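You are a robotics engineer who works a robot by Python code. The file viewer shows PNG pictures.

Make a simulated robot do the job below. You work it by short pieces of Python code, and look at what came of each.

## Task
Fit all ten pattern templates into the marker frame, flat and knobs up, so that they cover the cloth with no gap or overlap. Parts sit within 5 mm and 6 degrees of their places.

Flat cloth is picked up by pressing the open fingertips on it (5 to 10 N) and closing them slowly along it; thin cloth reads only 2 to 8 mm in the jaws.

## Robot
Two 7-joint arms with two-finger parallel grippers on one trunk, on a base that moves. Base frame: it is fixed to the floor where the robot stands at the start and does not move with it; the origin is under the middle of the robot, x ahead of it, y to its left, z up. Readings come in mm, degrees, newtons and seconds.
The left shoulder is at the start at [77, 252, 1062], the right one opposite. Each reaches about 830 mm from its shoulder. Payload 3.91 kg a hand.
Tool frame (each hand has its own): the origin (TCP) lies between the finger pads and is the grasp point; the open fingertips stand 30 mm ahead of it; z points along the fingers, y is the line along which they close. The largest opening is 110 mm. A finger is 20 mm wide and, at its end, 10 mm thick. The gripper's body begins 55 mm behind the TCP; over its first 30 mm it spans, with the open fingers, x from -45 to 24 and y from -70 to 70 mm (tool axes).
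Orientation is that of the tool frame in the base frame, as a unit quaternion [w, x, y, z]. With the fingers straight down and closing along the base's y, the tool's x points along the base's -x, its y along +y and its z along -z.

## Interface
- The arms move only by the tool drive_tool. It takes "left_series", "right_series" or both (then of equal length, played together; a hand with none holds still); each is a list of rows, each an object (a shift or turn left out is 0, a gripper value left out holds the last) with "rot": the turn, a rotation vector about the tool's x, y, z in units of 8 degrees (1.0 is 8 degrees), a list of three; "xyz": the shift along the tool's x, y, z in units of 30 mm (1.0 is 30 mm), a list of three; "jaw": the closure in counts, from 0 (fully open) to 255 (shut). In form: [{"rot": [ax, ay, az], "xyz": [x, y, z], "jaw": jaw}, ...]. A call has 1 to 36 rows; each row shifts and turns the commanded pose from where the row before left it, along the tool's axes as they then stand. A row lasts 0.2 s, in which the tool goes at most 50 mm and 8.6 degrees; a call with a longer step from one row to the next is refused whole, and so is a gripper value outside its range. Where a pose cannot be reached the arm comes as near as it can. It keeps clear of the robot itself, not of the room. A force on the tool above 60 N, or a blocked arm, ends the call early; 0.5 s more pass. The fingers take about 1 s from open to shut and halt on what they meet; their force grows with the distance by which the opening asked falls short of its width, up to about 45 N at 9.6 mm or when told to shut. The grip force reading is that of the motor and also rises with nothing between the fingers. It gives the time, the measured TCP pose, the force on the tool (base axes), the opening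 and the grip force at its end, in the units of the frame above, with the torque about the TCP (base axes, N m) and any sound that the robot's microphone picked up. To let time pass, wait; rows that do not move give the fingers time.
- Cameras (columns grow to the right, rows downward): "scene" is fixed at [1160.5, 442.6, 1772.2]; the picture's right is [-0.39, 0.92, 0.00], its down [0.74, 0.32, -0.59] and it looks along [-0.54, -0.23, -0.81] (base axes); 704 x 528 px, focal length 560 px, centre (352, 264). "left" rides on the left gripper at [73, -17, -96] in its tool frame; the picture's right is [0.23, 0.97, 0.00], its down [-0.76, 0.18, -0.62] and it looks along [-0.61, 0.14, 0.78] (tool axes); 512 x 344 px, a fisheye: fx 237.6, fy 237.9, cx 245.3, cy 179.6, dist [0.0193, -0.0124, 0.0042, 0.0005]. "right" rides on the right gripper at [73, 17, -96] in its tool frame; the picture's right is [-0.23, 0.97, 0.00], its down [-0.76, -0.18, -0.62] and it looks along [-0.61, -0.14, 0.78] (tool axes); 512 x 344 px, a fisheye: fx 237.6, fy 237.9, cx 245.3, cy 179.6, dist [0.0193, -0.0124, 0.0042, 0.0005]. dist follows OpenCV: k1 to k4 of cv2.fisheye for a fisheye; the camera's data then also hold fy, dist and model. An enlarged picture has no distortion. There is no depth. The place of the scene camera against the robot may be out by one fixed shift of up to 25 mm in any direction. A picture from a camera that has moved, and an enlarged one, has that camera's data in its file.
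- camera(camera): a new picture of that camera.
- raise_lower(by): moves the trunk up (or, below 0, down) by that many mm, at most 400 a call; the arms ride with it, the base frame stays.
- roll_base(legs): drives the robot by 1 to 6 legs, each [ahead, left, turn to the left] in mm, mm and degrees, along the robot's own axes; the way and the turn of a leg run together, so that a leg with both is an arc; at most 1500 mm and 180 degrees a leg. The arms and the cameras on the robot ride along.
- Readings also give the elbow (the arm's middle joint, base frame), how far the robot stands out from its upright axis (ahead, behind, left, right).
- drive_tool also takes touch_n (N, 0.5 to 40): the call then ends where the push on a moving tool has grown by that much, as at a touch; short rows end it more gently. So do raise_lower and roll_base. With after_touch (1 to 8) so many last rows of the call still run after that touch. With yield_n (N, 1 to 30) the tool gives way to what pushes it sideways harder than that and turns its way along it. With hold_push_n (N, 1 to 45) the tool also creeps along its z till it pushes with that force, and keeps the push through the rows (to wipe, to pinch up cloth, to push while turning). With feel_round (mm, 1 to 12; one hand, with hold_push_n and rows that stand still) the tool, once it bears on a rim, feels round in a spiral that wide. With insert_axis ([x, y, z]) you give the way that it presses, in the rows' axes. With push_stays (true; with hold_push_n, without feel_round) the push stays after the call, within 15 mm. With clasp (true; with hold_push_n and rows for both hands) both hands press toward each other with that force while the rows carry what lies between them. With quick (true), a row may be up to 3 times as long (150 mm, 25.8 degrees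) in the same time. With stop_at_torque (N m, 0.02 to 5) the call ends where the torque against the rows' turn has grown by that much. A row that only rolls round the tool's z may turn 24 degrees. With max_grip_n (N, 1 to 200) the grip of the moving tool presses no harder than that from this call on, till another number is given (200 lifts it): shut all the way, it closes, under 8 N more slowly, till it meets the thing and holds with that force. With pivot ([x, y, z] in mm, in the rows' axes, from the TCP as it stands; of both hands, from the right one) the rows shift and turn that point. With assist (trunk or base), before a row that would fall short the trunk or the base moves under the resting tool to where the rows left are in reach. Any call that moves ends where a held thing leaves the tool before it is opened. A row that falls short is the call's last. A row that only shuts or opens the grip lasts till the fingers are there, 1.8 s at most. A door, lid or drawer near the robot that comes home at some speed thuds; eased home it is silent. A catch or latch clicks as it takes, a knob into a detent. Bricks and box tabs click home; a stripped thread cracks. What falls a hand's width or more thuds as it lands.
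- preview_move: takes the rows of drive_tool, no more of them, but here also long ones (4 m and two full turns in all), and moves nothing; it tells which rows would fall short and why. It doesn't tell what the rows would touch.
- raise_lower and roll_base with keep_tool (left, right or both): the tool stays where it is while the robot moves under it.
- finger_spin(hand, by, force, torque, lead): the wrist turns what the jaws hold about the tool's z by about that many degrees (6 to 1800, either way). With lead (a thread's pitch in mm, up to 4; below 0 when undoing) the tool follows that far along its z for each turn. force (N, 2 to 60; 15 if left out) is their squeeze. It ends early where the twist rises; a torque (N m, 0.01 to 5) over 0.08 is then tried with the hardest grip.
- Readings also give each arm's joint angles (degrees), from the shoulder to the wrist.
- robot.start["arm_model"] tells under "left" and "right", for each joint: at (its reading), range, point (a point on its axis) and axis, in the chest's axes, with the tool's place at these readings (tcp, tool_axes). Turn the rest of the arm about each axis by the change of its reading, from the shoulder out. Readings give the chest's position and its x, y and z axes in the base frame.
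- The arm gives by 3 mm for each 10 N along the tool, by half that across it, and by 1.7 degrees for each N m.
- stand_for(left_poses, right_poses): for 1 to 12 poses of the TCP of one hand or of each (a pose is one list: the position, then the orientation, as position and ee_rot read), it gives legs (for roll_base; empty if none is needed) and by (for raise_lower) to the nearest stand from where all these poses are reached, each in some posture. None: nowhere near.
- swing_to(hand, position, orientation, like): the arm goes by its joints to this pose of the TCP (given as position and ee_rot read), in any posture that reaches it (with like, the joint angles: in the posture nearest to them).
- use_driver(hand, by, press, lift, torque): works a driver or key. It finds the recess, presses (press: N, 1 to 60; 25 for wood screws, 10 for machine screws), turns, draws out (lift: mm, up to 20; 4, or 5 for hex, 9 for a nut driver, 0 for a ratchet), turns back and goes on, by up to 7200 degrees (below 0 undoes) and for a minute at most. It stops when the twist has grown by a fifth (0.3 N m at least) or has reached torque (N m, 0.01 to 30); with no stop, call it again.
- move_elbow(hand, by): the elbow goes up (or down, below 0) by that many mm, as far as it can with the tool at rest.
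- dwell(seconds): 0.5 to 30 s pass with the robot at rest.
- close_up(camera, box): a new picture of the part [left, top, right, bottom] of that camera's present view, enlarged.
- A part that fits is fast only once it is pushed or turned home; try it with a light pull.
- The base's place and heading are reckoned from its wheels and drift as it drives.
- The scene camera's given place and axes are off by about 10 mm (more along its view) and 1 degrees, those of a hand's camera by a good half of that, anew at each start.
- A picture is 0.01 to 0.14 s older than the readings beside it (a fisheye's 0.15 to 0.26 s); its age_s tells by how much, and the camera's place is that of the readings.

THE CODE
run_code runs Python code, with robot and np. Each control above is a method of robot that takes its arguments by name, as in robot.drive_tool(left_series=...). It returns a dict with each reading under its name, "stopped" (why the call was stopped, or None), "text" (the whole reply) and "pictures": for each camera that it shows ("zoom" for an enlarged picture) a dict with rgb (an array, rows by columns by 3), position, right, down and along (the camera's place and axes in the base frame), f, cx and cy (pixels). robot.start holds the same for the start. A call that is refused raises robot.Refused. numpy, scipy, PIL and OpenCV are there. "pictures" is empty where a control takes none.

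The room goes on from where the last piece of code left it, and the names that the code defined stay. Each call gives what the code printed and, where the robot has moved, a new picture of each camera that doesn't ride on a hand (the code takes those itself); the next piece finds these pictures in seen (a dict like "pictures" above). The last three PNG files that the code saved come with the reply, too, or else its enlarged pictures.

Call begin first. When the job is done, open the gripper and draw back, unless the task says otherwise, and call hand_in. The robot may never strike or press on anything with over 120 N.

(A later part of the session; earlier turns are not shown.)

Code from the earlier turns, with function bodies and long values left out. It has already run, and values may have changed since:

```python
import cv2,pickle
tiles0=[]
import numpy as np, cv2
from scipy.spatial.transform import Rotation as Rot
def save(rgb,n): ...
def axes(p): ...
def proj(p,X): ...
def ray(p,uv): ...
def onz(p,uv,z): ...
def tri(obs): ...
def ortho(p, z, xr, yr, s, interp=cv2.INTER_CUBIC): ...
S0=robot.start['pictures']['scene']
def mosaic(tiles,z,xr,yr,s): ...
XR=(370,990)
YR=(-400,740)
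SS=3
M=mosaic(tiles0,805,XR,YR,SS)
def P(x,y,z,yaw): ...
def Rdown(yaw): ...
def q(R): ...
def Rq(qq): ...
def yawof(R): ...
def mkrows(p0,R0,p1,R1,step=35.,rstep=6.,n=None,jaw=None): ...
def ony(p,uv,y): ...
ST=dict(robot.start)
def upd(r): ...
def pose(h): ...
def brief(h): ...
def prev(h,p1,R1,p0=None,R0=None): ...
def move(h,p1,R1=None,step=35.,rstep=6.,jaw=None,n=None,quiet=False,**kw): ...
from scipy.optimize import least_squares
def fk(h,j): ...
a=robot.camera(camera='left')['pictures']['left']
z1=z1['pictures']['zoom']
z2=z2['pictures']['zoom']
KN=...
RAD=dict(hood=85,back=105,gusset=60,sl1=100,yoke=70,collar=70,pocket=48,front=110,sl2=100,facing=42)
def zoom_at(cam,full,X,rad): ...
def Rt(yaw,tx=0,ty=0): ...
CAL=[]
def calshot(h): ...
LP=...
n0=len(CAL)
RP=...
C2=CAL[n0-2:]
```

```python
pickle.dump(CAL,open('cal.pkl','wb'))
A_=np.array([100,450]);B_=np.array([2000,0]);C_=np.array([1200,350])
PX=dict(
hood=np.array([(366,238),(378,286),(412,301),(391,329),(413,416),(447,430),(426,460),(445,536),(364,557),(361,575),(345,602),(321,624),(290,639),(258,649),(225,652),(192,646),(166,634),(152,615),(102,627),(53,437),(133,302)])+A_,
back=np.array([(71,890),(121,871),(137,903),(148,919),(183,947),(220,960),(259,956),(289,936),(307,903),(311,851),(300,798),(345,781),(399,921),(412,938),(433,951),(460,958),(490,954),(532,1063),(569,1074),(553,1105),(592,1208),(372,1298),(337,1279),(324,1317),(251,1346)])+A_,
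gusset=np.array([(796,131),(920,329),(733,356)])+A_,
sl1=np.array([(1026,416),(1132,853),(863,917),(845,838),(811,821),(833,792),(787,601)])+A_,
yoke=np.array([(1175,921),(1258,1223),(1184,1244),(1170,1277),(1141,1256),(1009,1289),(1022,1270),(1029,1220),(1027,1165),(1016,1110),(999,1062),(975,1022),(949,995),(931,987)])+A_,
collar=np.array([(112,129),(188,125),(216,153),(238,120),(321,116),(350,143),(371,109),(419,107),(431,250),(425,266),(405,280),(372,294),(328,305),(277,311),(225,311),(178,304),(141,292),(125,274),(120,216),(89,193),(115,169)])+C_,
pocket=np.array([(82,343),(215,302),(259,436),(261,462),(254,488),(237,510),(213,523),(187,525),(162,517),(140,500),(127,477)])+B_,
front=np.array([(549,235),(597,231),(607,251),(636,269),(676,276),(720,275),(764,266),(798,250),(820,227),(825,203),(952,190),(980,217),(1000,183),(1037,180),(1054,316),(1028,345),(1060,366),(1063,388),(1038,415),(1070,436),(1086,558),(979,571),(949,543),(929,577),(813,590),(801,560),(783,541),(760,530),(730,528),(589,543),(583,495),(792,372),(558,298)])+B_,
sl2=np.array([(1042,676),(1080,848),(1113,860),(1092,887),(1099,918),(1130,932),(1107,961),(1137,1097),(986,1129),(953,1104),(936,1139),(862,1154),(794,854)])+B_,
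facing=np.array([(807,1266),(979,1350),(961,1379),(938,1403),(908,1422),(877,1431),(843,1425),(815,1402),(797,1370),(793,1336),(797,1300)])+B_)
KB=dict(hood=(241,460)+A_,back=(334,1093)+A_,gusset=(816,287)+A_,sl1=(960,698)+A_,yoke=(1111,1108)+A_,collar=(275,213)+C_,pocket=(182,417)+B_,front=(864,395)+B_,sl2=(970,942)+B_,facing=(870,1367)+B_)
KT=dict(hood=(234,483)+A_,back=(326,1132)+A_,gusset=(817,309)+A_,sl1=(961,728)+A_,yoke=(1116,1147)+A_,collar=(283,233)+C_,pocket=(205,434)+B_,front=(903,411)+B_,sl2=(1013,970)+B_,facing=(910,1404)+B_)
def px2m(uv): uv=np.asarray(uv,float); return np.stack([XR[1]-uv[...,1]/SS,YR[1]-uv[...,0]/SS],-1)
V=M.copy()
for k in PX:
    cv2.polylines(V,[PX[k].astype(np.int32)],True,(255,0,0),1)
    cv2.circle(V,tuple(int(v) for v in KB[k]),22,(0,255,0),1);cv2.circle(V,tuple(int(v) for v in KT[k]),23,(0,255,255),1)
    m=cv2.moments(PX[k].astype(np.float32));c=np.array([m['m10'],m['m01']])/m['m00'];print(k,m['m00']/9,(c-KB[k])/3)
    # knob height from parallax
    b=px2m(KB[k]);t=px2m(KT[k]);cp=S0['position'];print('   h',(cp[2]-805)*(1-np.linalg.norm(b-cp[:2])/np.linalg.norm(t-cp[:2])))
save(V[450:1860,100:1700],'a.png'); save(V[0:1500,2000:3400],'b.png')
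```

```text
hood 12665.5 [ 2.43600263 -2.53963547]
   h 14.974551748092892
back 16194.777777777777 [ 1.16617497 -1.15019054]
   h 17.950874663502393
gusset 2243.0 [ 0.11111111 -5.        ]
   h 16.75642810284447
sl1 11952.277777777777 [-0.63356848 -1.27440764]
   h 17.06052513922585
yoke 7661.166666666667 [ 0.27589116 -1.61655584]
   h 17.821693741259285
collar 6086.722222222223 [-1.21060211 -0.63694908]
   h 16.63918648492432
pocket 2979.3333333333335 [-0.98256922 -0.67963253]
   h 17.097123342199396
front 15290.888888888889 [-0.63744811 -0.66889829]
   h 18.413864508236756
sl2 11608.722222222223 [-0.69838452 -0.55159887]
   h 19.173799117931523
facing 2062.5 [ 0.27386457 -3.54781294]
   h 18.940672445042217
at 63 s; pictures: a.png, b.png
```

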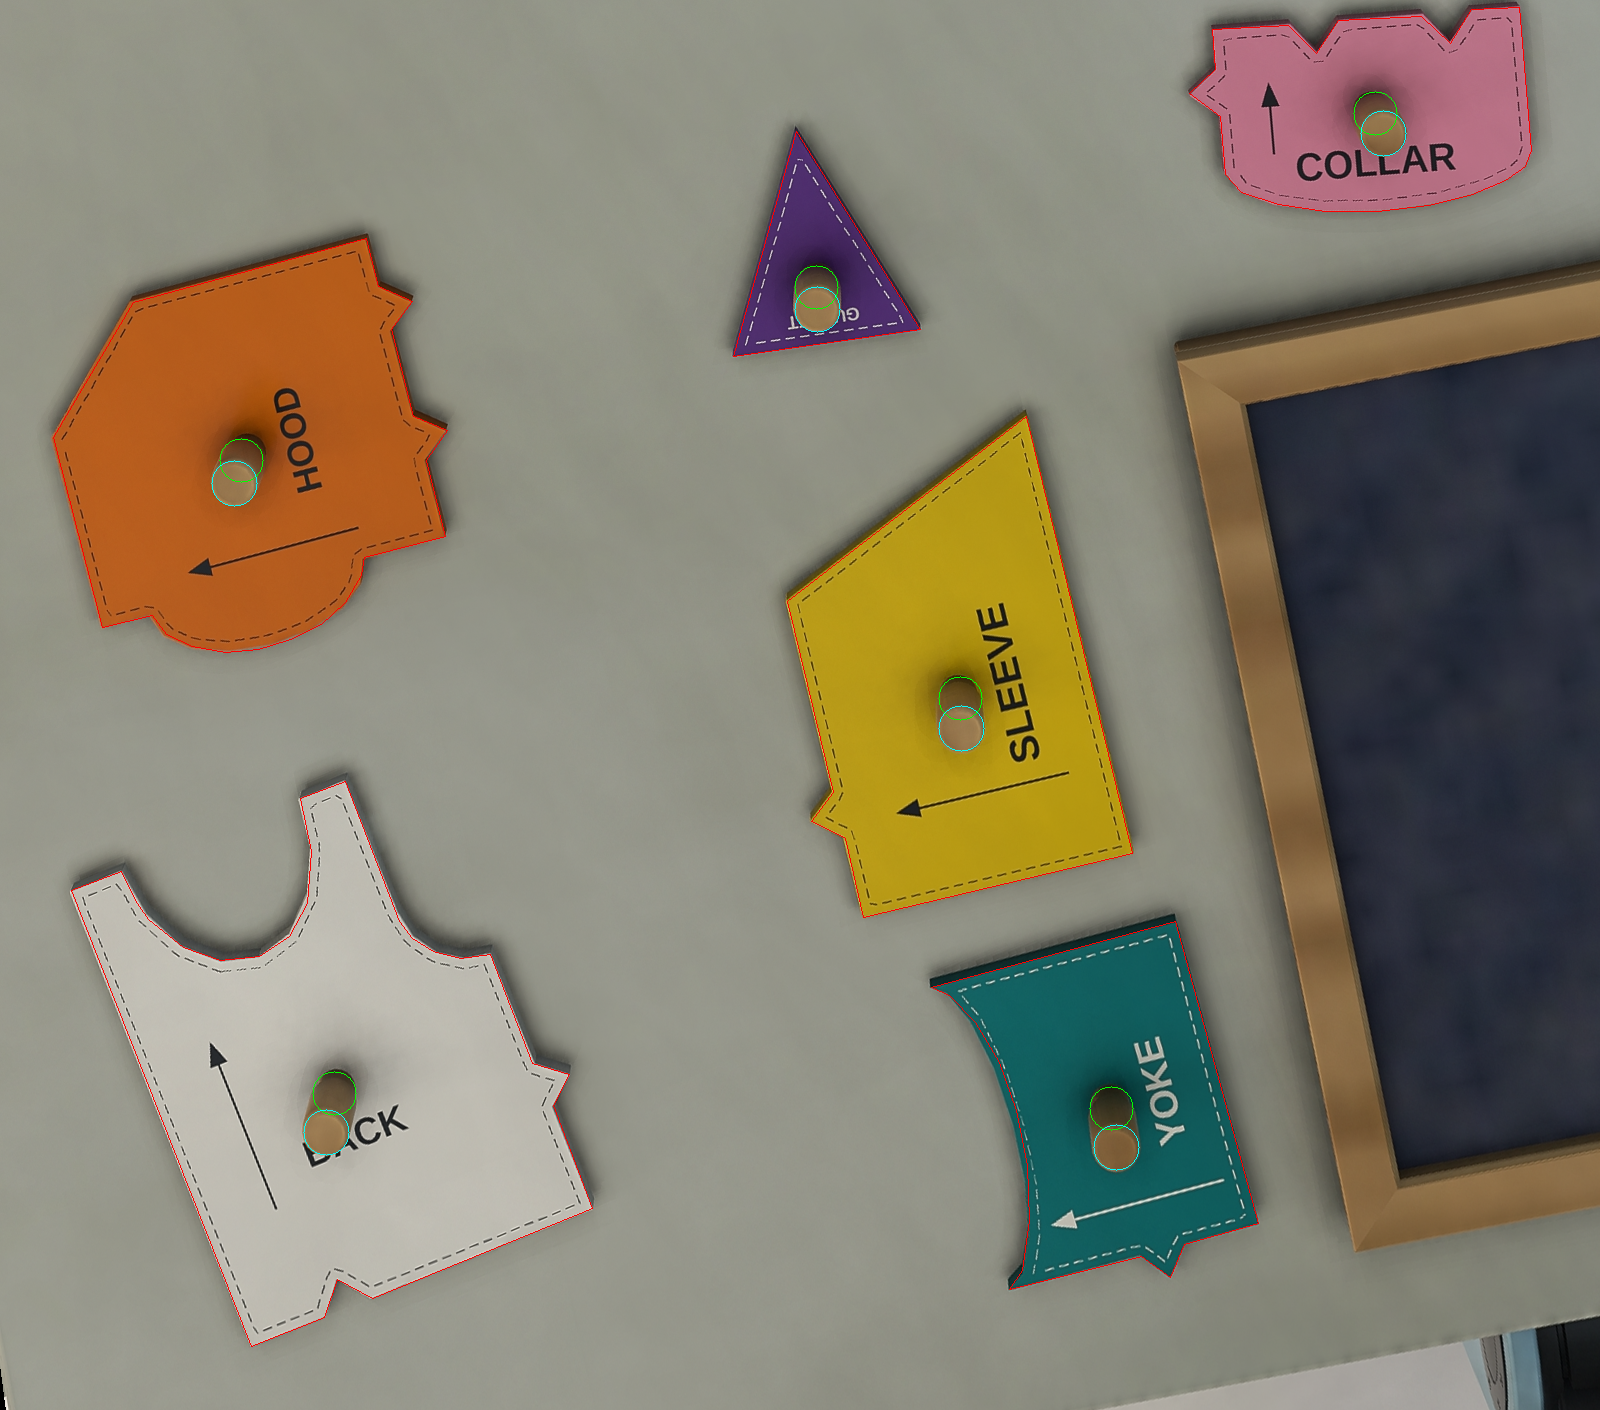

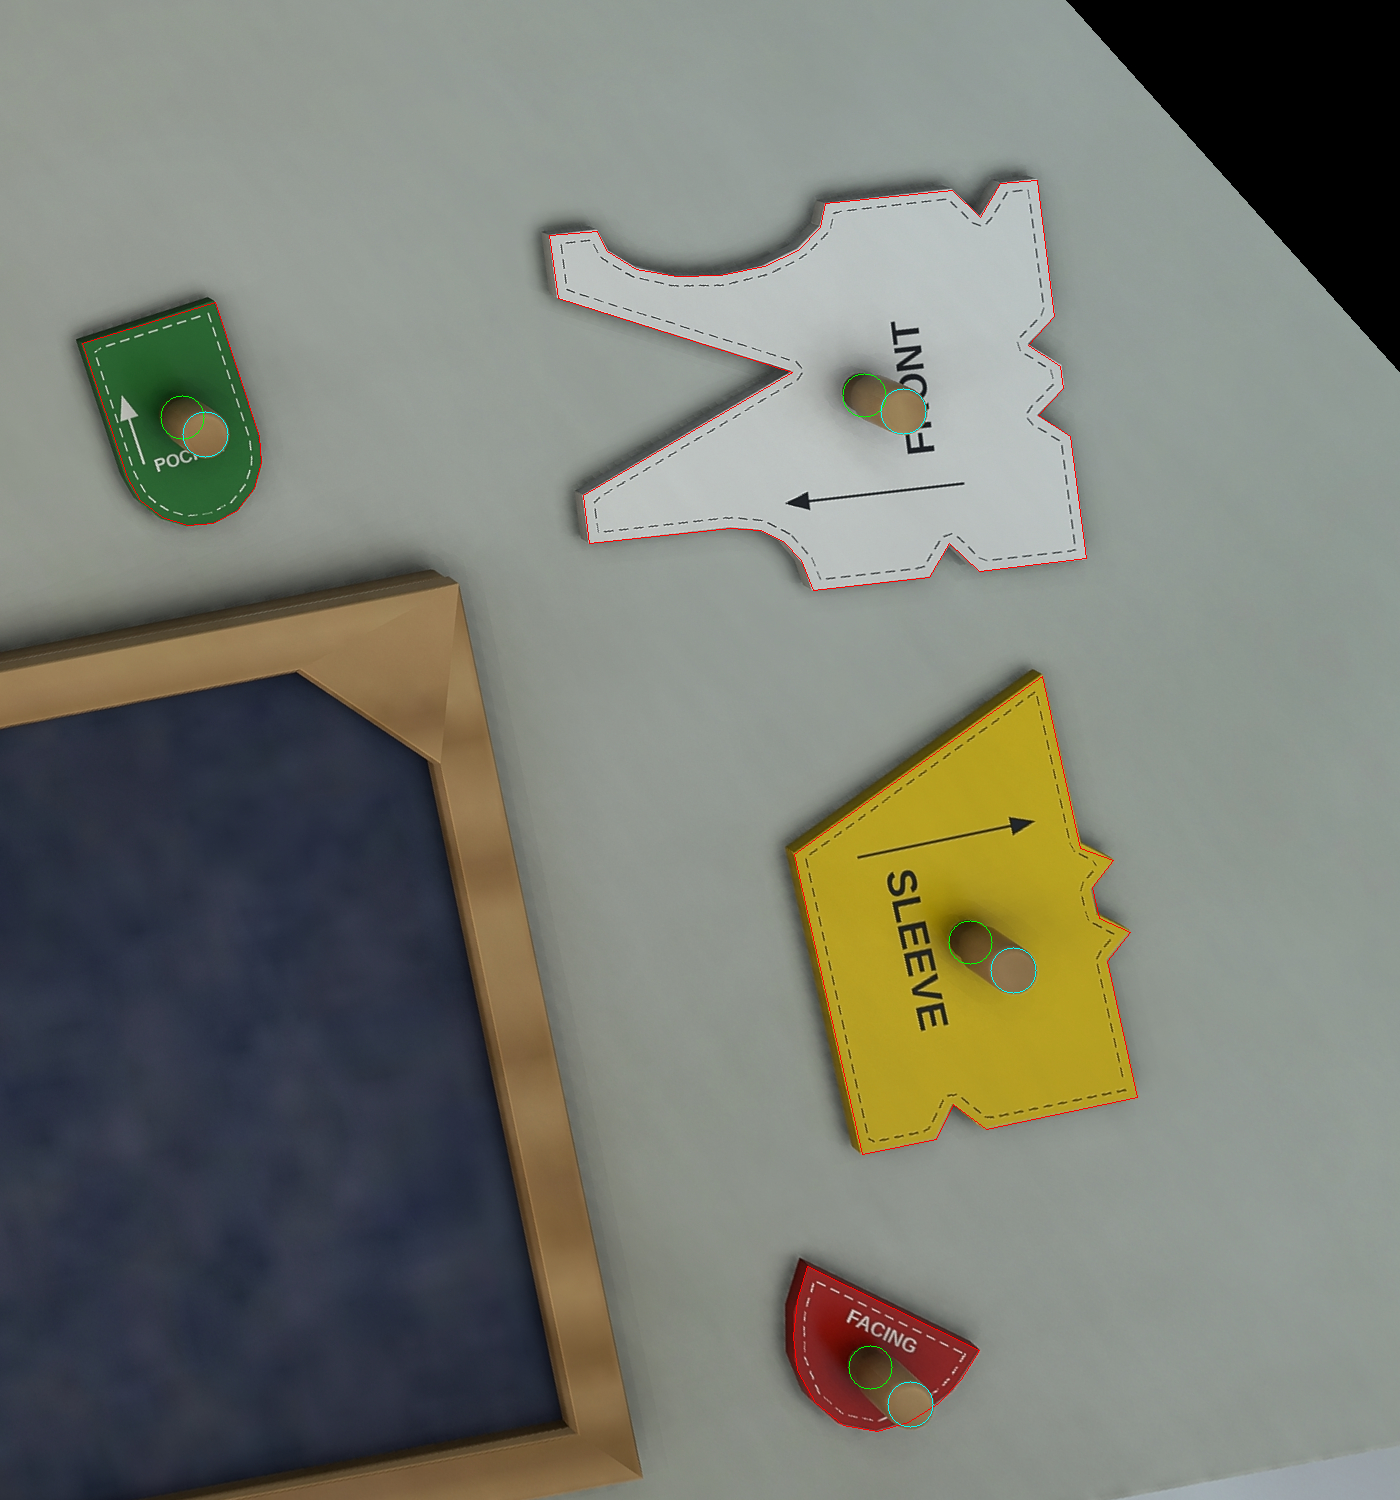

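```python
def gray(im): return cv2.cvtColor(im,cv2.COLOR_RGB2GRAY).astype(np.float32)
def mhp(g,mask,s1=1.0,s2=4.):
    m=mask.astype(np.float32)
    a=cv2.GaussianBlur(g*m,(0,0),s1)/(cv2.GaussianBlur(m,(0,0),s1)+1e-4);b=cv2.GaussianBlur(g*m,(0,0),s2)/(cv2.GaussianBlur(m,(0,0),s2)+1e-4)
    return (a-b)*m
def sample(p,X,interp=cv2.INTER_CUBIC):
    uv=(proj(p,X)-0.5).astype(np.float32);h,w=p['rgb'].shape[:2]
    ok=(uv[...,0]>1)&(uv[...,0]<w-2)&(uv[...,1]>1)&(uv[...,1]<h-2)
    return cv2.remap(p['rgb'],uv[...,0],uv[...,1],interp),ok
# re-make the mosaic with pixel-centre convention
def mosaic2(tiles,X):
    acc=0;W=0
    for p in tiles:
        uv=(proj(p,X)-0.5).astype(np.float32);h,w=p['rgb'].shape[:2]
        m=np.minimum(np.minimum(uv[...,0],w-1-uv[...,0]),np.minimum(uv[...,1],h-1-uv[...,1]))
        if m.max()<3: continue
        im=cv2.remap(p['rgb'],uv[...,0],uv[...,1],cv2.INTER_CUBIC);wt=np.clip(m-2,0,40)[...,None];acc=acc+im*wt;W=W+wt
    return (acc/np.maximum(W,1e-6)).astype(np.uint8)
TP={}
for k in PX:
    o=PX[k].min(0)-30;e=PX[k].max(0)+30
    g=np.stack(np.meshgrid(np.arange(o[0],e[0]),np.arange(o[1],e[1])),-1)
    XY=px2m(g);X=np.concatenate([XY,np.full(XY.shape[:2]+(1,),805.)],-1)
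    im=mosaic2(tiles0,X)
    m=np.zeros(im.shape[:2],np.uint8);cv2.fillPoly(m,[(PX[k]-o).astype(np.int32)],1);m=cv2.erode(m,np.ones((7,7),np.uint8));m0=m.copy()
    cv2.line(m,tuple(int(v) for v in KB[k]-o),tuple(int(v) for v in KT[k]-o),0,56)
    hp=mhp(gray(im),m)
    ev=cv2.cornerMinEigenVal(hp,21,3)*cv2.erode(m,np.ones((3,3),np.uint8))
    pts=[];e2=ev.copy()
    for i in range(40):
        r_,c_=np.unravel_index(e2.argmax(),e2.shape)
        if e2[r_,c_]<ev.max()*0.01:break
        pts.append((c_,r_));cv2.circle(e2,(int(c_),int(r_)),28,0,-1)
    TP[k]=dict(o=o,X=X,im=im,m=m,m0=m0,hp=hp,pts=np.array(pts))
def subpk(r):
    y,x=np.unravel_index(np.nanargmax(r),r.shape)
    if y in(0,r.shape[0]-1) or x in(0,r.shape[1]-1): return None
    dx=(r[y,x-1]-r[y,x+1])/(2*(r[y,x-1]-2*r[y,x]+r[y,x+1])-1e-9);dy=(r[y-1,x]-r[y+1,x])/(2*(r[y-1,x]-2*r[y,x]+r[y+1,x])-1e-9)
    return np.array([x+dx,y+dy]),r[y,x]
def patchmatch(hpT,mT,hpV,okV,pts,R=24,S=6,thr=0.7):
    out=[]
    for i,(c_,r_) in enumerate(pts):
        if min(c_,r_)<R+S or r_+R+S>=hpT.shape[0] or c_+R+S>=hpT.shape[1]: continue
        t=hpT[r_-R:r_+R+1,c_-R:c_+R+1];v=hpV[r_-R-S:r_+R+S+1,c_-R-S:c_+R+S+1]
        if okV[r_-R:r_+R+1,c_-R:c_+R+1].mean()<0.98: continue
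        mm=mT[r_-R:r_+R+1,c_-R:c_+R+1].astype(np.float32)
        res=np.nan_to_num(cv2.matchTemplate(v,t,cv2.TM_CCORR_NORMED,mask=mm),nan=-1,posinf=-1)
        s=subpk(res)
        if s is not None and s[1]>thr: out.append((i,s[0]-S,s[1]))
    return out
def matchview(k,p):
    T=TP[k];H,W=T['m'].shape;mg=75
    g=np.stack(np.meshgrid(np.arange(-mg,W+mg),np.arange(-mg,H+mg)),-1).astype(float)
    def toX(px):
        XY=px2m(px+T['o'])+[0,35];return np.concatenate([XY,np.full(XY.shape[:-1]+(1,),805.)],-1)
    im,ok=sample(p,toX(g))
    def gm(a):
        a=cv2.GaussianBlur(a.astype(np.float32),(0,0),3);a=a/(a.mean()+1e-6)
        return np.sqrt((cv2.Sobel(a,-1,1,0)**2+cv2.Sobel(a,-1,0,1)**2).sum(-1))
    v=np.minimum(gm(im),0.5)*cv2.erode(ok.astype(np.uint8),np.ones((25,25),np.uint8))
    res=cv2.matchTemplate(v.astype(np.float32),np.minimum(gm(T['im']),0.5).astype(np.float32),cv2.TM_CCOEFF_NORMED)
    y,x=np.unravel_index(res.argmax(),res.shape);Aff=np.array([[1,0,x-mg],[0,1,y-mg]],float)
    g0=g[mg:-mg,mg:-mg];out=[]
    for S,th in((12,0.55),(6,0.6),(3,0.72)):
        im,ok=sample(p,toX(g0@Aff[:,:2].T+Aff[:,2]))
        mv=cv2.dilate(T['m0'],np.ones((3,3),np.uint8)) if S<12 else ok
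        out=patchmatch(T['hp'],T['m'],mhp(gray(im),mv*ok),ok,T['pts'],R=20,S=S,thr=th)
        if len(out)<4: return None
        a=np.array([T['pts'][i] for i,_,_ in out],float);b=(a+np.array([d for _,d,_ in out]))@Aff[:,:2].T+Aff[:,2]
        A2,inl=cv2.estimateAffine2D(a,b,method=cv2.RANSAC,ransacReprojThreshold=1.5)
        if A2 is None or inl.sum()<4: return None
        Aff=A2
    inl=inl[:,0]>0
    return dict(a=a[inl],Xm=np.c_[px2m(a[inl]+T['o']),np.full(inl.sum(),805.)],d=ray(p,proj(p,toX(b[inl])))@axes(p).T,Aff=Aff,res=np.sqrt(((a[inl]@Aff[:,:2].T+Aff[:,2]-b[inl])**2).sum(1).mean())/3)
OBS=[]
for i,c in enumerate(CAL):
    for k,p in c['zs'].items():
        o=matchview(k,p)
        if o is None: print(i,k,'none');continue
        print(i,k,len(o['a']),'/',len(TP[k]['pts']),round(o['res'],2),o['Aff'].round(3).tolist())
        if len(o['a'])>=6: OBS.append((i,k,o))
```

```text
0 back 40 / 40 0.09 [[1.008, -0.0, -2.403], [-0.006, 0.996, 35.552]]
0 sl1 36 / 40 0.09 [[1.006, -0.005, 5.429], [-0.004, 1.0, 30.884]]
1 back 24 / 40 0.12 [[1.009, 0.001, -3.214], [-0.004, 0.997, 31.329]]
1 gusset none
1 sl1 39 / 40 0.08 [[1.007, -0.006, 6.181], [-0.003, 1.001, 27.835]]
2 hood 18 / 40 0.04 [[1.012, -0.001, -4.491], [-0.002, 1.003, 35.502]]
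2 back 38 / 40 0.1 [[1.008, -0.001, -4.012], [-0.006, 0.995, 38.455]]
3 back 37 / 40 0.08 [[1.014, -0.002, -3.289], [-0.006, 1.003, 39.009]]
3 sl1 none
4 gusset none
4 sl1 40 / 40 0.03 [[1.004, -0.007, 14.084], [-0.003, 0.997, 28.877]]
4 yoke 37 / 40 0.04 [[1.002, -0.007, 11.328], [-0.003, 0.993, 26.962]]
5 sl1 40 / 40 0.06 [[1.007, -0.006, 10.425], [-0.003, 1.001, 24.873]]
6 hood 29 / 40 0.04 [[1.016, -0.001, -3.02], [-0.003, 1.008, 27.038]]
6 gusset 5 / 14 0.05 [[1.106, -0.062, 10.539], [-0.011, 1.017, 37.638]]
6 sl1 32 / 40 0.04 [[1.009, -0.005, 8.394], [-0.003, 1.002, 27.302]]
6 collar 20 / 34 0.02 [[1.008, -0.009, 15.501], [-0.001, 1.007, 23.43]]
7 sl1 36 / 40 0.07 [[1.012, -0.003, 6.445], [-0.004, 1.007, 19.841]]
7 yoke 39 / 40 0.06 [[1.005, -0.004, 7.644], [-0.005, 0.997, 23.143]]
8 gusset none
8 sl1 40 / 40 0.06 [[1.006, -0.005, 9.899], [-0.002, 0.999, 22.238]]
8 collar 32 / 34 0.03 [[1.007, -0.008, 15.533], [0.0, 1.007, 18.563]]
9 hood 38 / 40 0.05 [[1.011, -0.001, -2.661], [-0.001, 1.003, 31.17]]
9 back 37 / 40 0.1 [[1.004, -0.002, -2.128], [-0.005, 0.992, 33.998]]
9 gusset none
10 sl2 40 / 40 0.03 [[1.002, -0.012, 16.907], [-0.005, 1.004, 18.554]]
10 facing 14 / 14 0.02 [[1.004, -0.014, 9.962], [-0.006, 1.003, 21.286]]
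11 sl2 40 / 40 0.03 [[1.011, -0.012, 21.361], [-0.006, 1.013, 8.964]]
11 facing 13 / 14 0.03 [[1.013, -0.014, 13.986], [-0.007, 1.012, 16.666]]
12 front 18 / 40 0.09 [[1.011, -0.012, 13.222], [0.001, 1.017, -3.646]]
12 sl2 40 / 40 0.05 [[1.007, -0.012, 10.955], [-0.004, 1.011, 6.159]]
12 facing 14 / 14 0.03 [[1.008, -0.015, 3.984], [-0.007, 1.008, 13.082]]
13 front 31 / 40 0.04 [[1.008, -0.012, 35.613], [-0.004, 1.013, 7.92]]
13 sl2 39 / 40 0.03 [[1.006, -0.012, 31.572], [-0.005, 1.009, 13.333]]
13 facing 8 / 14 0.01 [[1.005, -0.013, 24.75], [-0.005, 1.005, 18.55]]
14 sl2 40 / 40 0.03 [[1.013, -0.01, 11.201], [-0.007, 1.015, 13.471]]
15 pocket none
15 front 40 / 40 0.08 [[1.009, -0.012, 23.366], [0.001, 1.011, 15.67]]
16 collar 31 / 34 0.03 [[1.025, -0.009, -2.585], [-0.003, 1.017, 25.799]]
16 pocket 17 / 17 0.02 [[1.014, -0.008, 15.9], [-0.003, 1.011, 22.209]]
16 front 31 / 40 0.07 [[1.004, -0.007, 22.605], [-0.002, 1.007, 20.514]]
17 front 25 / 40 0.08 [[1.013, -0.011, 21.169], [0.001, 1.019, -9.944]]
17 sl2 40 / 40 0.06 [[1.005, -0.012, 19.231], [-0.005, 1.011, 1.205]]
17 facing 14 / 14 0.03 [[1.004, -0.014, 12.021], [-0.007, 1.006, 8.48]]
18 sl2 37 / 40 0.04 [[1.009, -0.011, 19.393], [-0.006, 1.011, 15.406]]
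18 facing 14 / 14 0.02 [[1.01, -0.013, 13.15], [-0.008, 1.009, 22.212]]
at 63 s; pictures: none, as the robot has not moved
```

```python
def orth(Mx):
    u,s,vt=np.linalg.svd(Mx);return u@vt
SP0=S0['position'].copy();SA0=orth(axes(S0))
MNT={}
for h,sg in(('left',-1),('right',1)):
    A=orth(np.mean([c['R'].inv().apply(axes(c['full'])) for c in CAL if c['h']==h],0)); MNT[h]=(np.array([73,17*sg,-96.]),A)
def tcp_from_cam(h,f):
    t,A=MNT[h];R=orth(axes(f)).T@A  # base<-tool
    return f['position']-R@t,R
OB=[(i,k,o,(o['Xm']-SP0)@axes(S0).T) for i,k,o in OBS]
def rv(v): return cv2.Rodrigues(np.radians(np.asarray(v,float)))[0]
def BA(mode,sp,sr):
    n=len(CAL)
    base=[]
    for c in CAL:
        a=tcp_from_cam(c['h'],c['full']);b=(c['p'],c['R'].as_matrix())
        base.append(a if mode=='cam' else b if mode=='tcp' else ((a[0]+b[0])/2,orth(a[1]+b[1])))
    def f(x,det=False):
        spos=SP0+x[:3];SA=SA0@rv(x[3:6]).T;z=x[6];out=[]
        cams=[]
        for i,c in enumerate(CAL):
            he=x[7:13] if c['h']=='left' else x[13:19];d=x[19+6*i:25+6*i]
            p,R=base[i];p=p+d[:3];R=rv(d[3:])@R;t,A=MNT[c['h']]
            cams.append((p+R@(t+he[:3]),(R@rv(he[3:])@A.T).T))
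        for i,k,o,ds in OB:
            d=ds@SA;X=spos+d*((z-spos[2])/d[:,2])[:,None]
            cp,CA=cams[i];d=o['d']@CA;Y=cp+d*((z-cp[2])/d[:,2])[:,None]
            out.append(((X-Y)[:,:2]/0.1).ravel())
        if det: return out
        D=x[19:].reshape(-1,6)
        return np.concatenate(out+[(D[:,:3]/sp).ravel(),(D[:,3:]/sr).ravel(),x[7:10]/5,x[10:13]/0.6,x[13:16]/5,x[16:19]/0.6])
    x0=np.zeros(19+6*n);x0[1]=35;x0[6]=805
    s=least_squares(f,x0,x_scale='jac');x=s.x
    cov=np.linalg.inv(s.jac.T@s.jac);sd=np.sqrt(np.diag(cov))
    print(mode,'cost',round(s.cost),'rms mm',np.sqrt((np.concatenate(f(x,True))**2).mean())*0.1)
    print(' scene',x[:6].round(2),sd[:6].round(2),'z',x[6].round(2),sd[6].round(2));print(' L',x[7:13].round(2),sd[7:13].round(2),'\n R',x[13:19].round(2),sd[13:19].round(2));print(' dev',x[19:].reshape(-1,6).std(0).round(2))
    return x
xs={m:BA(m,1.,0.2) for m in('cam','tcp','avg')}
print(xs['cam'][19:].reshape(-1,6).round(2))
```

```text
cam cost 136 rms mm 0.03212665535800129
 scene [-15.    20.    22.22   0.85  -0.81   0.13] [0.86 0.85 1.9  0.01 0.01 0.06] z 803.52 1.82
 L [ 0.65 -0.77 -0.76 -0.11  0.13 -0.43] [0.52 0.54 1.79 0.06 0.06 0.09] 
 R [-2.86 -2.2   4.54  0.06 -0.15 -0.26] [0.54 0.55 1.79 0.07 0.07 0.09]
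 dev [0.5  0.64 0.63 0.03 0.05 0.04]
tcp cost 137 rms mm 0.032084560919482995
 scene [-15.38  19.62  21.3    0.85  -0.81   0.08] [0.86 0.85 1.9  0.01 0.01 0.06] z 804.4 1.82
 L [-0.01 -0.66 -0.25 -0.11  0.14 -0.38] [0.52 0.54 1.79 0.06 0.06 0.09] 
 R [-3.3  -1.94  4.    0.06 -0.15 -0.21] [0.54 0.55 1.79 0.07 0.07 0.09]
 dev [0.51 0.72 0.49 0.05 0.05 0.08]
avg cost 130 rms mm 0.03208661587287047
 scene [-15.19  19.81  21.77   0.85  -0.81   0.11] [0.86 0.85 1.9  0.01 0.01 0.06] z 803.96 1.82
 L [ 0.32 -0.71 -0.51 -0.11  0.14 -0.41] [0.52 0.54 1.79 0.06 0.06 0.09] 
 R [-3.08 -2.07  4.27  0.06 -0.15 -0.23] [0.54 0.55 1.79 0.07 0.07 0.09]
 dev [0.37 0.41 0.38 0.03 0.03 0.05]
[[ 0.44 -0.98  0.85 -0.02  0.04 -0.04]
 [ 0.2  -0.37 -0.28  0.06  0.06  0.04]
 [-0.17 -0.2   1.01  0.03 -0.09 -0.06]
 [ 1.23  0.19 -1.04 -0.02  0.02 -0.01]
 [-0.56 -0.05  0.08  0.01  0.01  0.08]
 [-0.59  0.3  -0.38 -0.02  0.01  0.02]
 [ 0.35  0.56 -0.38  0.06 -0.09 -0.03]
 [-0.64 -0.25 -0.85 -0.02  0.04 -0.02]
 [ 0.09 -0.03  0.09 -0.01  0.02  0.03]
 [-0.15  0.13  1.01  0.03  0.01  0.04]
 [ 0.01 -0.96  0.93  0.03 -0.03  0.03]
 [-0.28  0.33 -0.63  0.05  0.07  0.02]
 [-0.41 -0.38  0.22 -0.03  0.06  0.02]
 [-0.69  0.68  0.8   0.03  0.05  0.03]
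 [-0.01 -1.3  -0.67 -0.01 -0.04 -0.11]
 [ 0.36  1.3  -0.21 -0.08 -0.02  0.06]
 [-0.09  0.06 -0.13 -0.01 -0.06 -0.04]
 [-0.    1.01 -0.29 -0.    0.02  0.02]
 [ 0.92 -0.05 -0.13  0.02  0.05 -0.01]]
at 63 s; pictures: none, as the robot has not moved
```

```python
XB=xs['avg'].copy();ZT=XB[6]
SC=dict(pos=SP0+XB[:3],A=SA0@rv(XB[3:6]).T)
HE=dict(left=XB[7:13].copy(),right=XB[13:19].copy())
def setcam(p,pos,A):
    o=dict(p);o['position']=np.array(pos,float);o['right'],o['down'],o['along']=A;return o
def fixs(p): return setcam(p,SC['pos'],SC['A'])
def handcam(h,p,R):
    t,A=MNT[h];he=HE[h];return p+R@(t+he[:3]),(R@rv(he[3:])@A.T).T
def avgtcp(h,full,p,R):
    a=tcp_from_cam(h,full);return (a[0]+p)/2,orth(a[1]+R.as_matrix())
CC=[]
for i,c in enumerate(CAL):
    p,R=avgtcp(c['h'],c['full'],c['p'],c['R']);d=XB[19+6*i:25+6*i];CC.append(handcam(c['h'],p+d[:3],rv(d[3:])@R))
def m2w(px,z=None):
    XY=px2m(px);X=np.concatenate([XY,np.full(XY.shape[:-1]+(1,),805.)],-1)
    d=((X-SP0)@axes(S0).T)@SC['A'];z=ZT if z is None else z
    return SC['pos']+d*((z-SC['pos'][2])/d[...,2])[...,None]
T0=[fixs(p) for p in tiles0]
VIEWS={k:[] for k in PX}
for i,k,o in OBS: VIEWS[k].append(setcam(CAL[i]['zs'][k],*CC[i]))
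def area(P): return 0.5*np.sum(P[:,0]*np.roll(P[:,1],-1)-P[:,1]*np.roll(P[:,0],-1))
def edge_offs(p,pts,n,z,rng=1.6):
    s=np.arange(-rng,rng+1e-6,0.1);t=np.array([-n[1],n[0]]);w=np.linspace(-0.8,0.8,5)
    XY=pts[:,None,None,:]+s[None,:,None,None]*n+w[None,None,:,None]*t
    X=np.concatenate([XY,np.full(XY.shape[:-1]+(1,),z)],-1).reshape(len(pts),-1,3)
    pf=dict(p);pf['rgb']=p['rgb'].astype(np.float32)
    im,ok=sample(pf,X,cv2.INTER_LINEAR);im=im.reshape(len(pts),len(s),5,3).mean(2);ok=ok.all(1)
    g=np.linalg.norm(im[:,4:]-im[:,:-4],axis=-1);sm=s[2:-2];out=[]
    for j in range(len(pts)):
        if not ok[j] or g[j].max()<8: out.append(np.nan);continue
        wv=np.clip(g[j]-0.6*g[j].max(),0,None);out.append((wv*sm).sum()/wv.sum())
    return np.array(out)
POLY={}
for k in PX:
    Pw=m2w(PX[k])[:,:2]
    if area(Pw)<0: Pw=Pw[::-1]
    lines=[];rep=[]
    for a,b in zip(Pw,np.roll(Pw,-1,0)):
        L=np.linalg.norm(b-a);t=(b-a)/L;n=np.array([t[1],-t[0]]);ss=np.arange(2.2,L-2.2,1.0);S_=[];O_=[]
        if len(ss)>=2:
            pts=a+ss[:,None]*t
            for p in T0+VIEWS[k]:
                v=p['position']-np.r_[(a+b)/2,ZT]
                if v[:2]@n/v[2]>0.01: continue
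                o=edge_offs(p,pts,n,ZT);g=np.isfinite(o);S_+=list(ss[g]);O_+=list(o[g])
        S_=np.array(S_);O_=np.array(O_)
        if len(S_)>=3:
            s=least_squares(lambda x:np.r_[(x[0]+(x[1]-x[0])*S_/L-O_)/0.1,x/0.6],[0,0],loss='cauchy');x=s.x
        else: x=np.zeros(2)
        lines.append((a+x[0]*n,b+x[1]*n,len(S_)>=3));rep.append((round(L),len(S_),x.round(2).tolist()))
    new=[]
    for j in range(len(Pw)):
        A_m=[np.eye(2)*0.15];b_m=[Pw[j]*0.15]
        for (a,b,okk) in (lines[j-1],lines[j]):
            t=(b-a)/np.linalg.norm(b-a);n=np.array([t[1],-t[0]]);w=1 if okk else 0.3;A_m.append(w*n[None]);b_m.append([w*n@a])
        new.append(np.linalg.lstsq(np.vstack(A_m),np.concatenate(b_m),rcond=None)[0])
    POLY[k]=np.array(new);print(k,len(VIEWS[k]),[r for r in rep if r[0]>20])
```

```text
hood 3 [(53, 183, [1.14, 0.36]), (66, 218, [0.7, 0.28]), (28, 39, [0.12, -0.12]), (26, 0, [0.0, 0.0]), (30, 0, [0.0, 0.0]), (82, 168, [-0.12, 0.35])]
back 5 [(27, 82, [-0.12, -0.27]), (81, 397, [-0.24, 0.18]), (37, 33, [-0.1, -0.76]), (39, 35, [0.56, -0.07]), (50, 46, [0.48, -0.22]), (164, 908, [0.99, 0.37])]
gusset 0 [(64, 73, [-0.12, 0.01]), (79, 0, [0.0, 0.0]), (79, 0, [0.0, 0.0])]
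sl1 7 [(66, 434, [0.74, 0.62]), (27, 154, [0.88, 0.46]), (94, 320, [-0.17, -0.21]), (151, 692, [0.16, -0.23]), (102, 667, [0.13, 0.42])]
yoke 2 [(46, 100, [0.04, -0.61]), (26, 88, [-0.43, -0.02]), (104, 100, [-0.3, -0.13]), (85, 155, [-0.27, 0.03])]
collar 3 [(48, 146, [-0.12, -0.17]), (28, 51, [0.8, 0.01]), (26, 44, [0.43, -0.16])]
pocket 1 [(47, 116, [-0.25, -0.35]), (47, 43, [0.55, 0.06]), (47, 43, [0.57, 0.81])]
front 5 [(82, 113, [-0.03, -0.37]), (81, 307, [0.62, 0.23]), (47, 61, [-0.18, -0.53]), (39, 94, [-0.22, -0.35]), (36, 42, [-0.22, 0.08]), (41, 217, [-0.11, -0.14]), (46, 212, [-0.02, -0.3]), (43, 140, [0.56, 0.0]), (21, 20, [0.32, 0.68])]
sl2 7 [(102, 294, [0.43, 0.75]), (25, 105, [-0.19, -0.4]), (51, 269, [-0.42, -0.27]), (46, 434, [-0.16, -0.35]), (59, 440, [0.24, -0.09]), (102, 686, [0.62, 0.4])]
facing 6 [(63, 231, [0.22, 0.22])]
at 63 s; pictures: none, as the robot has not moved
```

```python
FR={}
def shot(h,targets):
    upd(robot.dwell(seconds=0.5))
    full=robot.camera(camera=h)['pictures'][h];p,R=pose(h);pa,Ra=avgtcp(h,full,p,R);cp,CA=handcam(h,pa,Ra)
    return [setcam(zoom_at(h,full,X,r),cp,CA) for X,r in targets],setcam(full,cp,CA)
FCpx=np.array([(146,504),(1099,320),(1240,413),(1377,1082),(297,1288)])+C_
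FC=m2w(FCpx,812);print(FC.round(1))
move('left',[470,290,960],Rt(10));zl,fl=shot('left',[(FC[4],45),(FC[0],60),((FC[4]+FC[3])/2,80)])
move('left',[430,480,1000],Rt(10))
move('right',[540,-60,960],Rt(10));zr,fr=shot('right',[(FC[3],45),((FC[1]+FC[2])/2,60),((FC[4]+FC[3])/2,80)])
move('right',[540,-230,1000],Rt(10))
save(np.vstack([np.hstack([z['rgb'] for z in zl]),np.hstack([z['rgb'] for z in zr])]),'a.png')
```

```text
[[701.3 323.9 812. ]
 [765.2   6.1 812. ]
 [734.6 -40.5 812. ]
 [513.9 -84.5 812. ]
 [441.6 273.6 812. ]]
left [466.3 290.9 960. ] yaw 10.10 tilt [-0.01  0.11] F [0.6, -0.1, 0.1] gap 110.1 0.0 J [125.1, 39.8, -76.3, 129.7, 102.1, -100.6, 90.2] base [130.2, 78.7, 11.0] stop None
left [ 432.3  479.  1000.6] yaw 9.98 tilt [ 0.01 -0.11] F [0.1, -0.2, 0.0] gap 110.1 0.0 J [126.4, 73.4, -69.0, 128.2, 107.2, -108.5, 56.7] base [130.2, 78.8, 11.0] stop None
right [540.4 -56.6 961.7] yaw 9.87 tilt [ 0.01 -0.11] F [-0.3, 0.4, -0.6] gap 109.8 0.1 J [122.5, 53.1, -72.4, 131.7, 102.4, -103.1, 81.2] base [130.2, 78.8, 11.0] stop None
right [ 542.2 -233.1 1000.7] yaw 9.98 tilt [-0.02  0.23] F [0.7, 0.0, 0.2] gap 109.8 0.0 J [125.0, 85.1, -67.4, 130.0, 107.4, -108.9, 49.0] base [130.2, 78.8, 11.0] stop None
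at 70 s; pictures: scene, a.png
```

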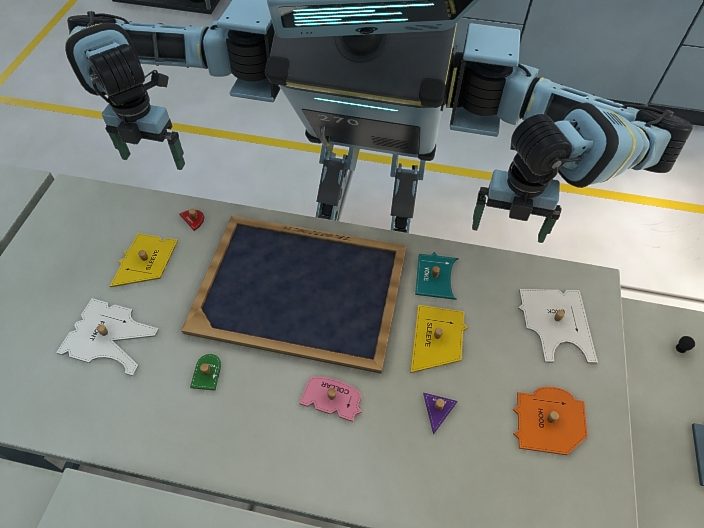

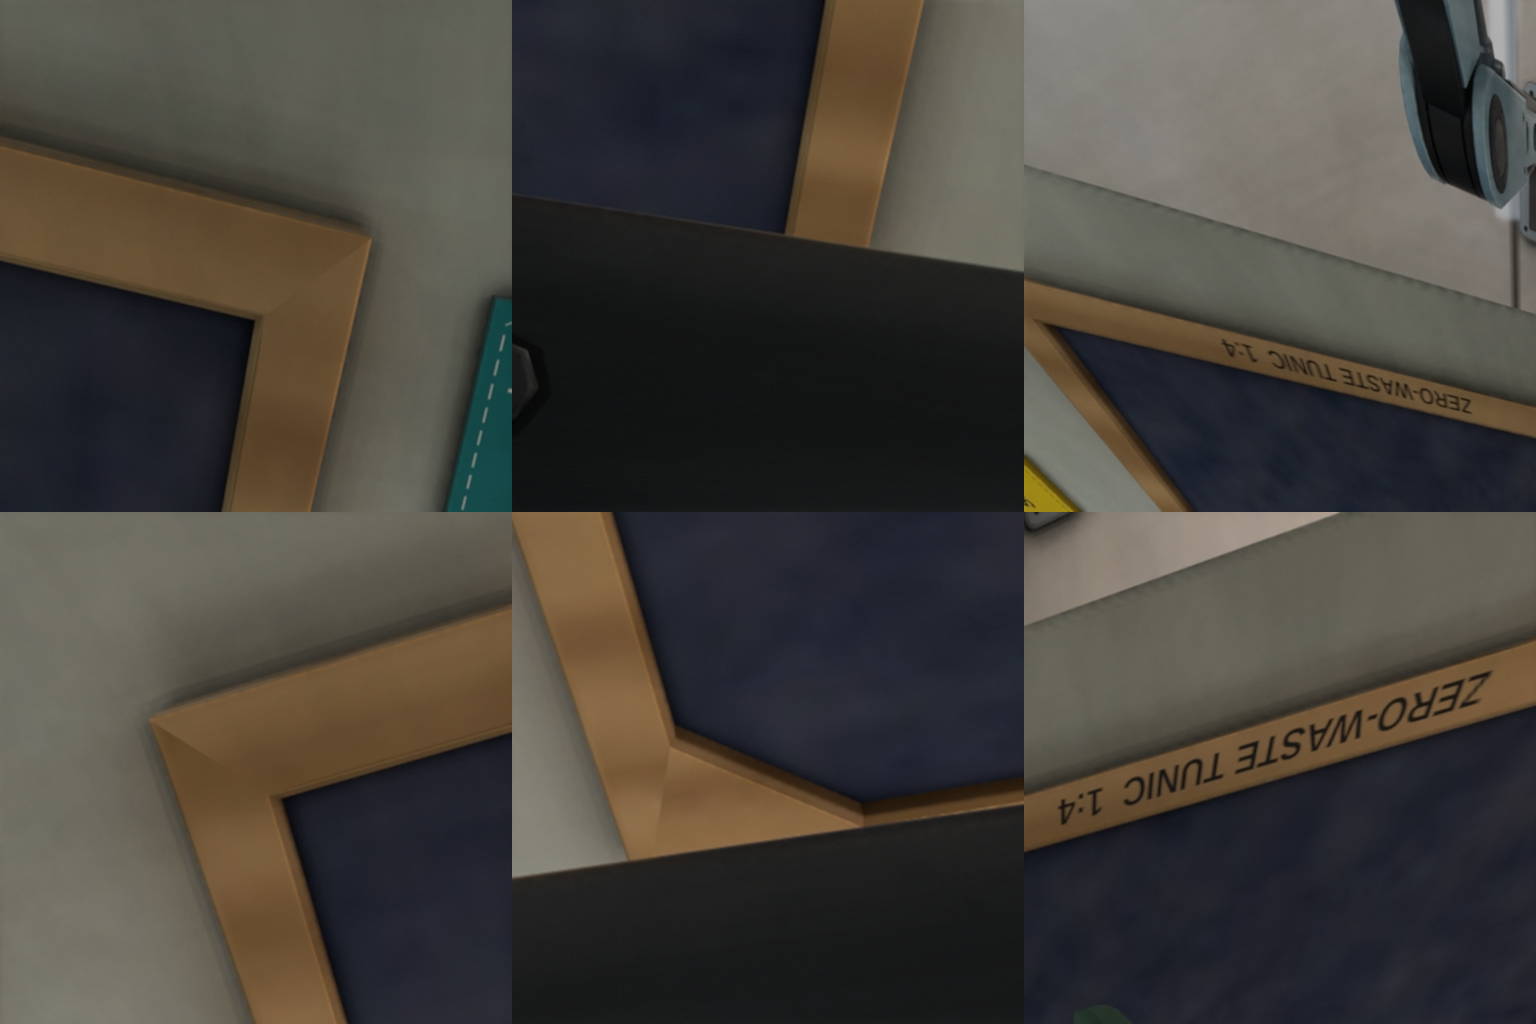

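```python
def grid(c,yaw,ur,vr,s,z):
    # picture: right = u (robot's right at yaw 0), up = v (ahead)
    u=ur[0]+(np.arange(int(round((ur[1]-ur[0])*s)))+.5)/s;v=vr[1]-(np.arange(int(round((vr[1]-vr[0])*s)))+.5)/s
    U,V_=np.meshgrid(u,v);a=np.radians(yaw);ev=np.array([np.cos(a),np.sin(a)]);eu=np.array([np.sin(a),-np.cos(a)])
    XY=np.array(c[:2])+U[...,None]*eu+V_[...,None]*ev
    return np.concatenate([XY,np.full(U.shape+(1,),float(z))],-1)
FY=np.degrees(np.arctan2(FC[3,0]-FC[4,0],-(FC[3,1]-FC[4,1])));print(FY,np.linalg.norm(FC[3]-FC[4]),np.linalg.norm(FC[0]-FC[4]))
for nm,p in(('l',zl[2]),('r',zr[2])):
  sc=[]
  for z in np.arange(804,818,0.5):
    c=m2w((FCpx[3]+FCpx[4])/2,z);X=grid(c,FY,(-70,70),(-17,-3),3,z)
    a=gray(mosaic2(T0,X));b=gray(sample(p,grid(c,FY,(-72,72),(-19,-1),3,z))[0])
    r=cv2.matchTemplate(mhp(b,b*0+1),mhp(a,a*0+1),cv2.TM_CCOEFF_NORMED);s=subpk(r)
    if s is not None and s[1]>0.6: print(nm,z,((s[0]-6)/3).round(2),round(s[1],2))
```

```text
11.415676635917972 365.32397868268475 264.5135507845407
l 813.5 [-0.43 -1.82] 0.86
l 814.0 [-0.67 -1.36] 0.9
l 814.5 [-0.91 -0.91] 0.9
l 815.0 [-1.15 -0.46] 0.89
l 815.5 [-1.39 -0.  ] 0.91
l 816.0 [-1.63  0.45] 0.9
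r 812.5 [-1.78 -1.31] 0.92
r 813.0 [-1.35 -0.88] 0.94
r 813.5 [-0.91 -0.45] 0.95
r 814.0 [-0.48  0.  ] 0.97
r 814.5 [-0.05  0.43] 0.98
r 815.0 [0.39 0.87] 0.97
r 815.5 [0.82 1.3 ] 0.97
r 816.0 [1.25 1.74] 0.96
at 70 s; pictures: none, as the robot has not moved
```

```python
ZF=814.3;FC=m2w(FCpx,ZF);print(FC.round(2))
def gridlines(im,s,step=5):
    im=im.copy();h,w=im.shape[:2]
    for i in range(0,w,int(s*step)): im[:6,i]=(255,255,0);im[-6:,i]=(255,255,0)
    for i in range(0,h,int(s*step)): im[i,:6]=(255,255,0);im[i,-6:]=(255,255,0)
    cv2.drawMarker(im,(w//2,h//2),(0,255,0),cv2.MARKER_CROSS,10,1);return im
def gain(im,g=1.5): return np.clip(im.astype(float)*g,0,255).astype(np.uint8)
r1=[gridlines(gain(mosaic2(T0,grid(FC[i],FY,(-12.5,12.5),(-12.5,12.5),12,ZF)),1.3),12) for i in range(5)]
r2=[gridlines(gain(sample(p,grid(FC[i],FY,(-12.5,12.5),(-12.5,12.5),12,ZF))[0],1.7),12) for i,p in enumerate([fl,zr[1],zr[1],zr[0],zl[0]])]
save(np.vstack([np.hstack(r1),np.hstack(r2)]),'a.png')
print(zr[0]['position'],zl[0]['position'],SC['pos'])
```

```text
[[702.35 324.21 814.3 ]
 [766.05   7.17 814.3 ]
 [735.61 -39.31 814.3 ]
 [515.4  -83.18 814.3 ]
 [443.27 274.07 814.3 ]]
[ 469.02303304  -55.43763918 1053.33180557] [ 397.23242242  261.59469359 1056.80880759] [1145.31001554  462.4084091  1793.96677102]
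at 70 s; pictures: a.png
```

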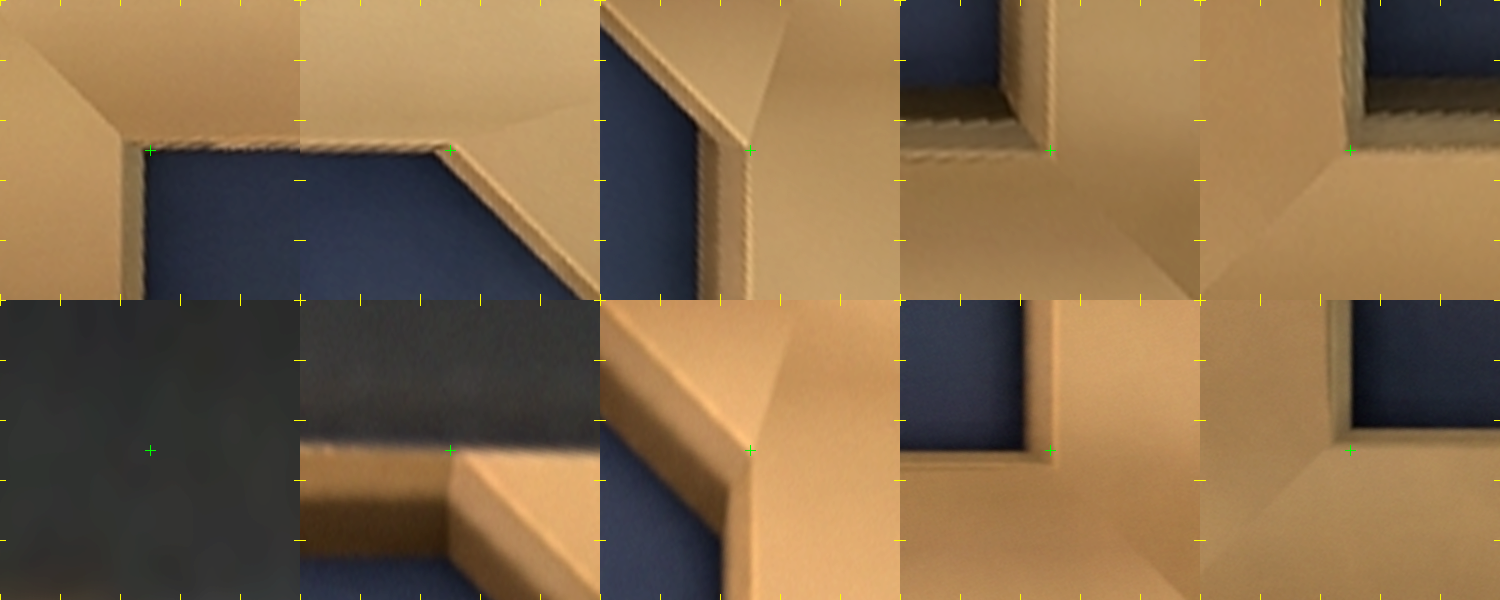

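```python
import matplotlib; matplotlib.use('Agg'); import matplotlib.pyplot as plt
```

```text
Traceback (most recent call last):
  File "code22", line 2, in <module>
    import matplotlib; matplotlib.use('Agg'); import matplotlib.pyplot as plt
    ^^^^^^^^^^^^^^^^^
ModuleNotFoundError: No module named 'matplotlib'
at 70 s; pictures: none, as the robot has not moved
```

```python
def uvax(yaw):
    a=np.radians(yaw);return np.array([np.sin(a),-np.cos(a)]),np.array([np.cos(a),np.sin(a)])
def uv2w(c,yaw,uv):
    eu,ev=uvax(yaw);uv=np.asarray(uv,float);return np.array(c[:2])+uv[...,:1]*eu+uv[...,1:2]*ev
def w2uv(c,yaw,xy):
    eu,ev=uvax(yaw);d=np.asarray(xy,float)[...,:2]-np.array(c[:2]);return np.stack([d@eu,d@ev],-1)
O0=FC[4][:2];print(w2uv(O0,FY,FC).round(2))
def prof(a,b,ws=(-26,10)):
    a=np.array(a,float);b=np.array(b,float);t=(b-a)/np.linalg.norm(b-a);n=np.array([-t[1],t[0]])
    s=np.arange(ws[0],ws[1],0.05);uv=a+np.linspace(0,1,120)[:,None,None]*(b-a)+s[None,:,None]*n
    XY=uv2w(O0,FY,uv);X=np.concatenate([XY,np.full(XY.shape[:2]+(1,),ZF)],-1)
    im=mosaic2(T0,X).astype(float).mean(0);g=np.linalg.norm(im[4:]-im[:-4],axis=1);sm=s[2:-2]
    from scipy.signal import find_peaks
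    pk,_=find_peaks(g,height=2.5,prominence=2,distance=8)
    return [(round(float(sm[i]),2),int(g[i])) for i in pk]
for nm,segs in dict(near=[((u,0),(u+40,0)) for u in(10,60,270,315)],right=[((364.5,v),(364.5,v+40)) for v in(10,90,175)],far=[((u+40,264),(u,264)) for u in(10,100,190,275)],left=[((0,v+40),(0,v)) for v in(10,110,210)],cham=[((360,229.7),(328,259.6))]).items():
    for a,b in segs:
        cu=w2uv(O0,FY,SC['pos'])-(np.array(a)+b)/2;t=np.array(b)-a;t=t/np.linalg.norm(t);n=np.array([-t[1],t[0]])
        print(nm,a,'slope %.3f'%(cu@n/(SC['pos'][2]-ZF)),prof(a,b))
```

```text
[[  2.13 263.89]
 [325.51 263.57]
 [365.04 224.53]
 [364.47   0.  ]
 [  0.     0.  ]]
near (10, 0) slope 0.740 [(-17.55, 10), (-0.5, 10), (0.35, 19), (0.95, 4), (3.1, 18), (5.9, 7)]
near (60, 0) slope 0.740 [(-20.0, 2), (-18.2, 9), (-17.6, 10), (-0.6, 11), (-0.1, 8), (0.45, 22), (1.1, 4), (3.05, 14), (5.85, 7)]
near (270, 0) slope 0.740 [(-20.45, 2), (-18.55, 7), (-1.05, 11), (-0.45, 17), (0.1, 19), (2.65, 12), (5.45, 3)]
near (315, 0) slope 0.740 [(-20.5, 2), (-18.1, 7), (-1.15, 9), (-0.55, 16), (0.05, 18), (2.4, 19), (5.35, 3)]
right (364.5, 10) slope 0.419 [(-21.45, 4), (-18.0, 23), (-17.45, 25), (-0.45, 15), (0.1, 31), (0.65, 4), (2.5, 11), (3.6, 7), (4.1, 30)]
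right (364.5, 90) slope 0.419 [(-21.45, 4), (-18.1, 24), (-17.6, 25), (-17.1, 4), (-0.55, 14), (-0.05, 31), (2.35, 11), (3.5, 7), (3.95, 31)]
right (364.5, 175) slope 0.419 [(-21.55, 5), (-18.3, 25), (-17.8, 26), (-0.75, 14), (-0.2, 33), (0.25, 4), (2.1, 14), (3.35, 7), (3.8, 30)]
far (50, 264) slope -0.471 [(-24.9, 15), (-21.7, 26), (-21.25, 22), (-20.85, 4), (-18.8, 12), (-18.2, 29), (-17.65, 4), (-1.05, 10), (-0.6, 17), (0.05, 46)]
far (140, 264) slope -0.471 [(-24.75, 16), (-24.2, 4), (-21.55, 23), (-21.1, 20), (-20.65, 4), (-18.0, 28), (-17.45, 4), (-0.9, 11), (-0.4, 24), (0.25, 37)]
far (230, 264) slope -0.471 [(-24.6, 14), (-24.05, 4), (-21.35, 16), (-20.9, 13), (-20.5, 3), (-17.85, 28), (-17.3, 4), (-0.7, 11), (-0.2, 29), (0.4, 37)]
far (315, 264) slope -0.471 [(-24.45, 14), (-23.9, 5), (-21.2, 18), (-20.75, 13), (-17.7, 27), (-17.15, 4), (-0.55, 12), (-0.05, 34), (0.55, 37)]
left (0, 50) slope -0.047 [(-23.4, 2), (-20.3, 5), (-18.35, 46), (-17.8, 25), (-0.75, 22), (-0.25, 9), (0.15, 7), (0.65, 9), (1.15, 45), (1.7, 7)]
left (0, 150) slope -0.047 [(-25.15, 5), (-23.0, 3), (-20.0, 6), (-18.15, 51), (-17.6, 26), (-0.5, 24), (-0.05, 12), (0.85, 7), (1.35, 49), (1.9, 7)]
left (0, 250) slope -0.047 [(-24.65, 4), (-22.55, 3), (-19.75, 6), (-17.95, 40), (-17.4, 23), (-0.3, 23), (0.1, 11), (1.55, 51), (2.05, 8)]
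cham (360, 229.7) slope -0.087 [(-1.7, 3), (-1.0, 6), (0.15, 18), (1.3, 14)]
at 70 s; pictures: none, as the robot has not moved
```

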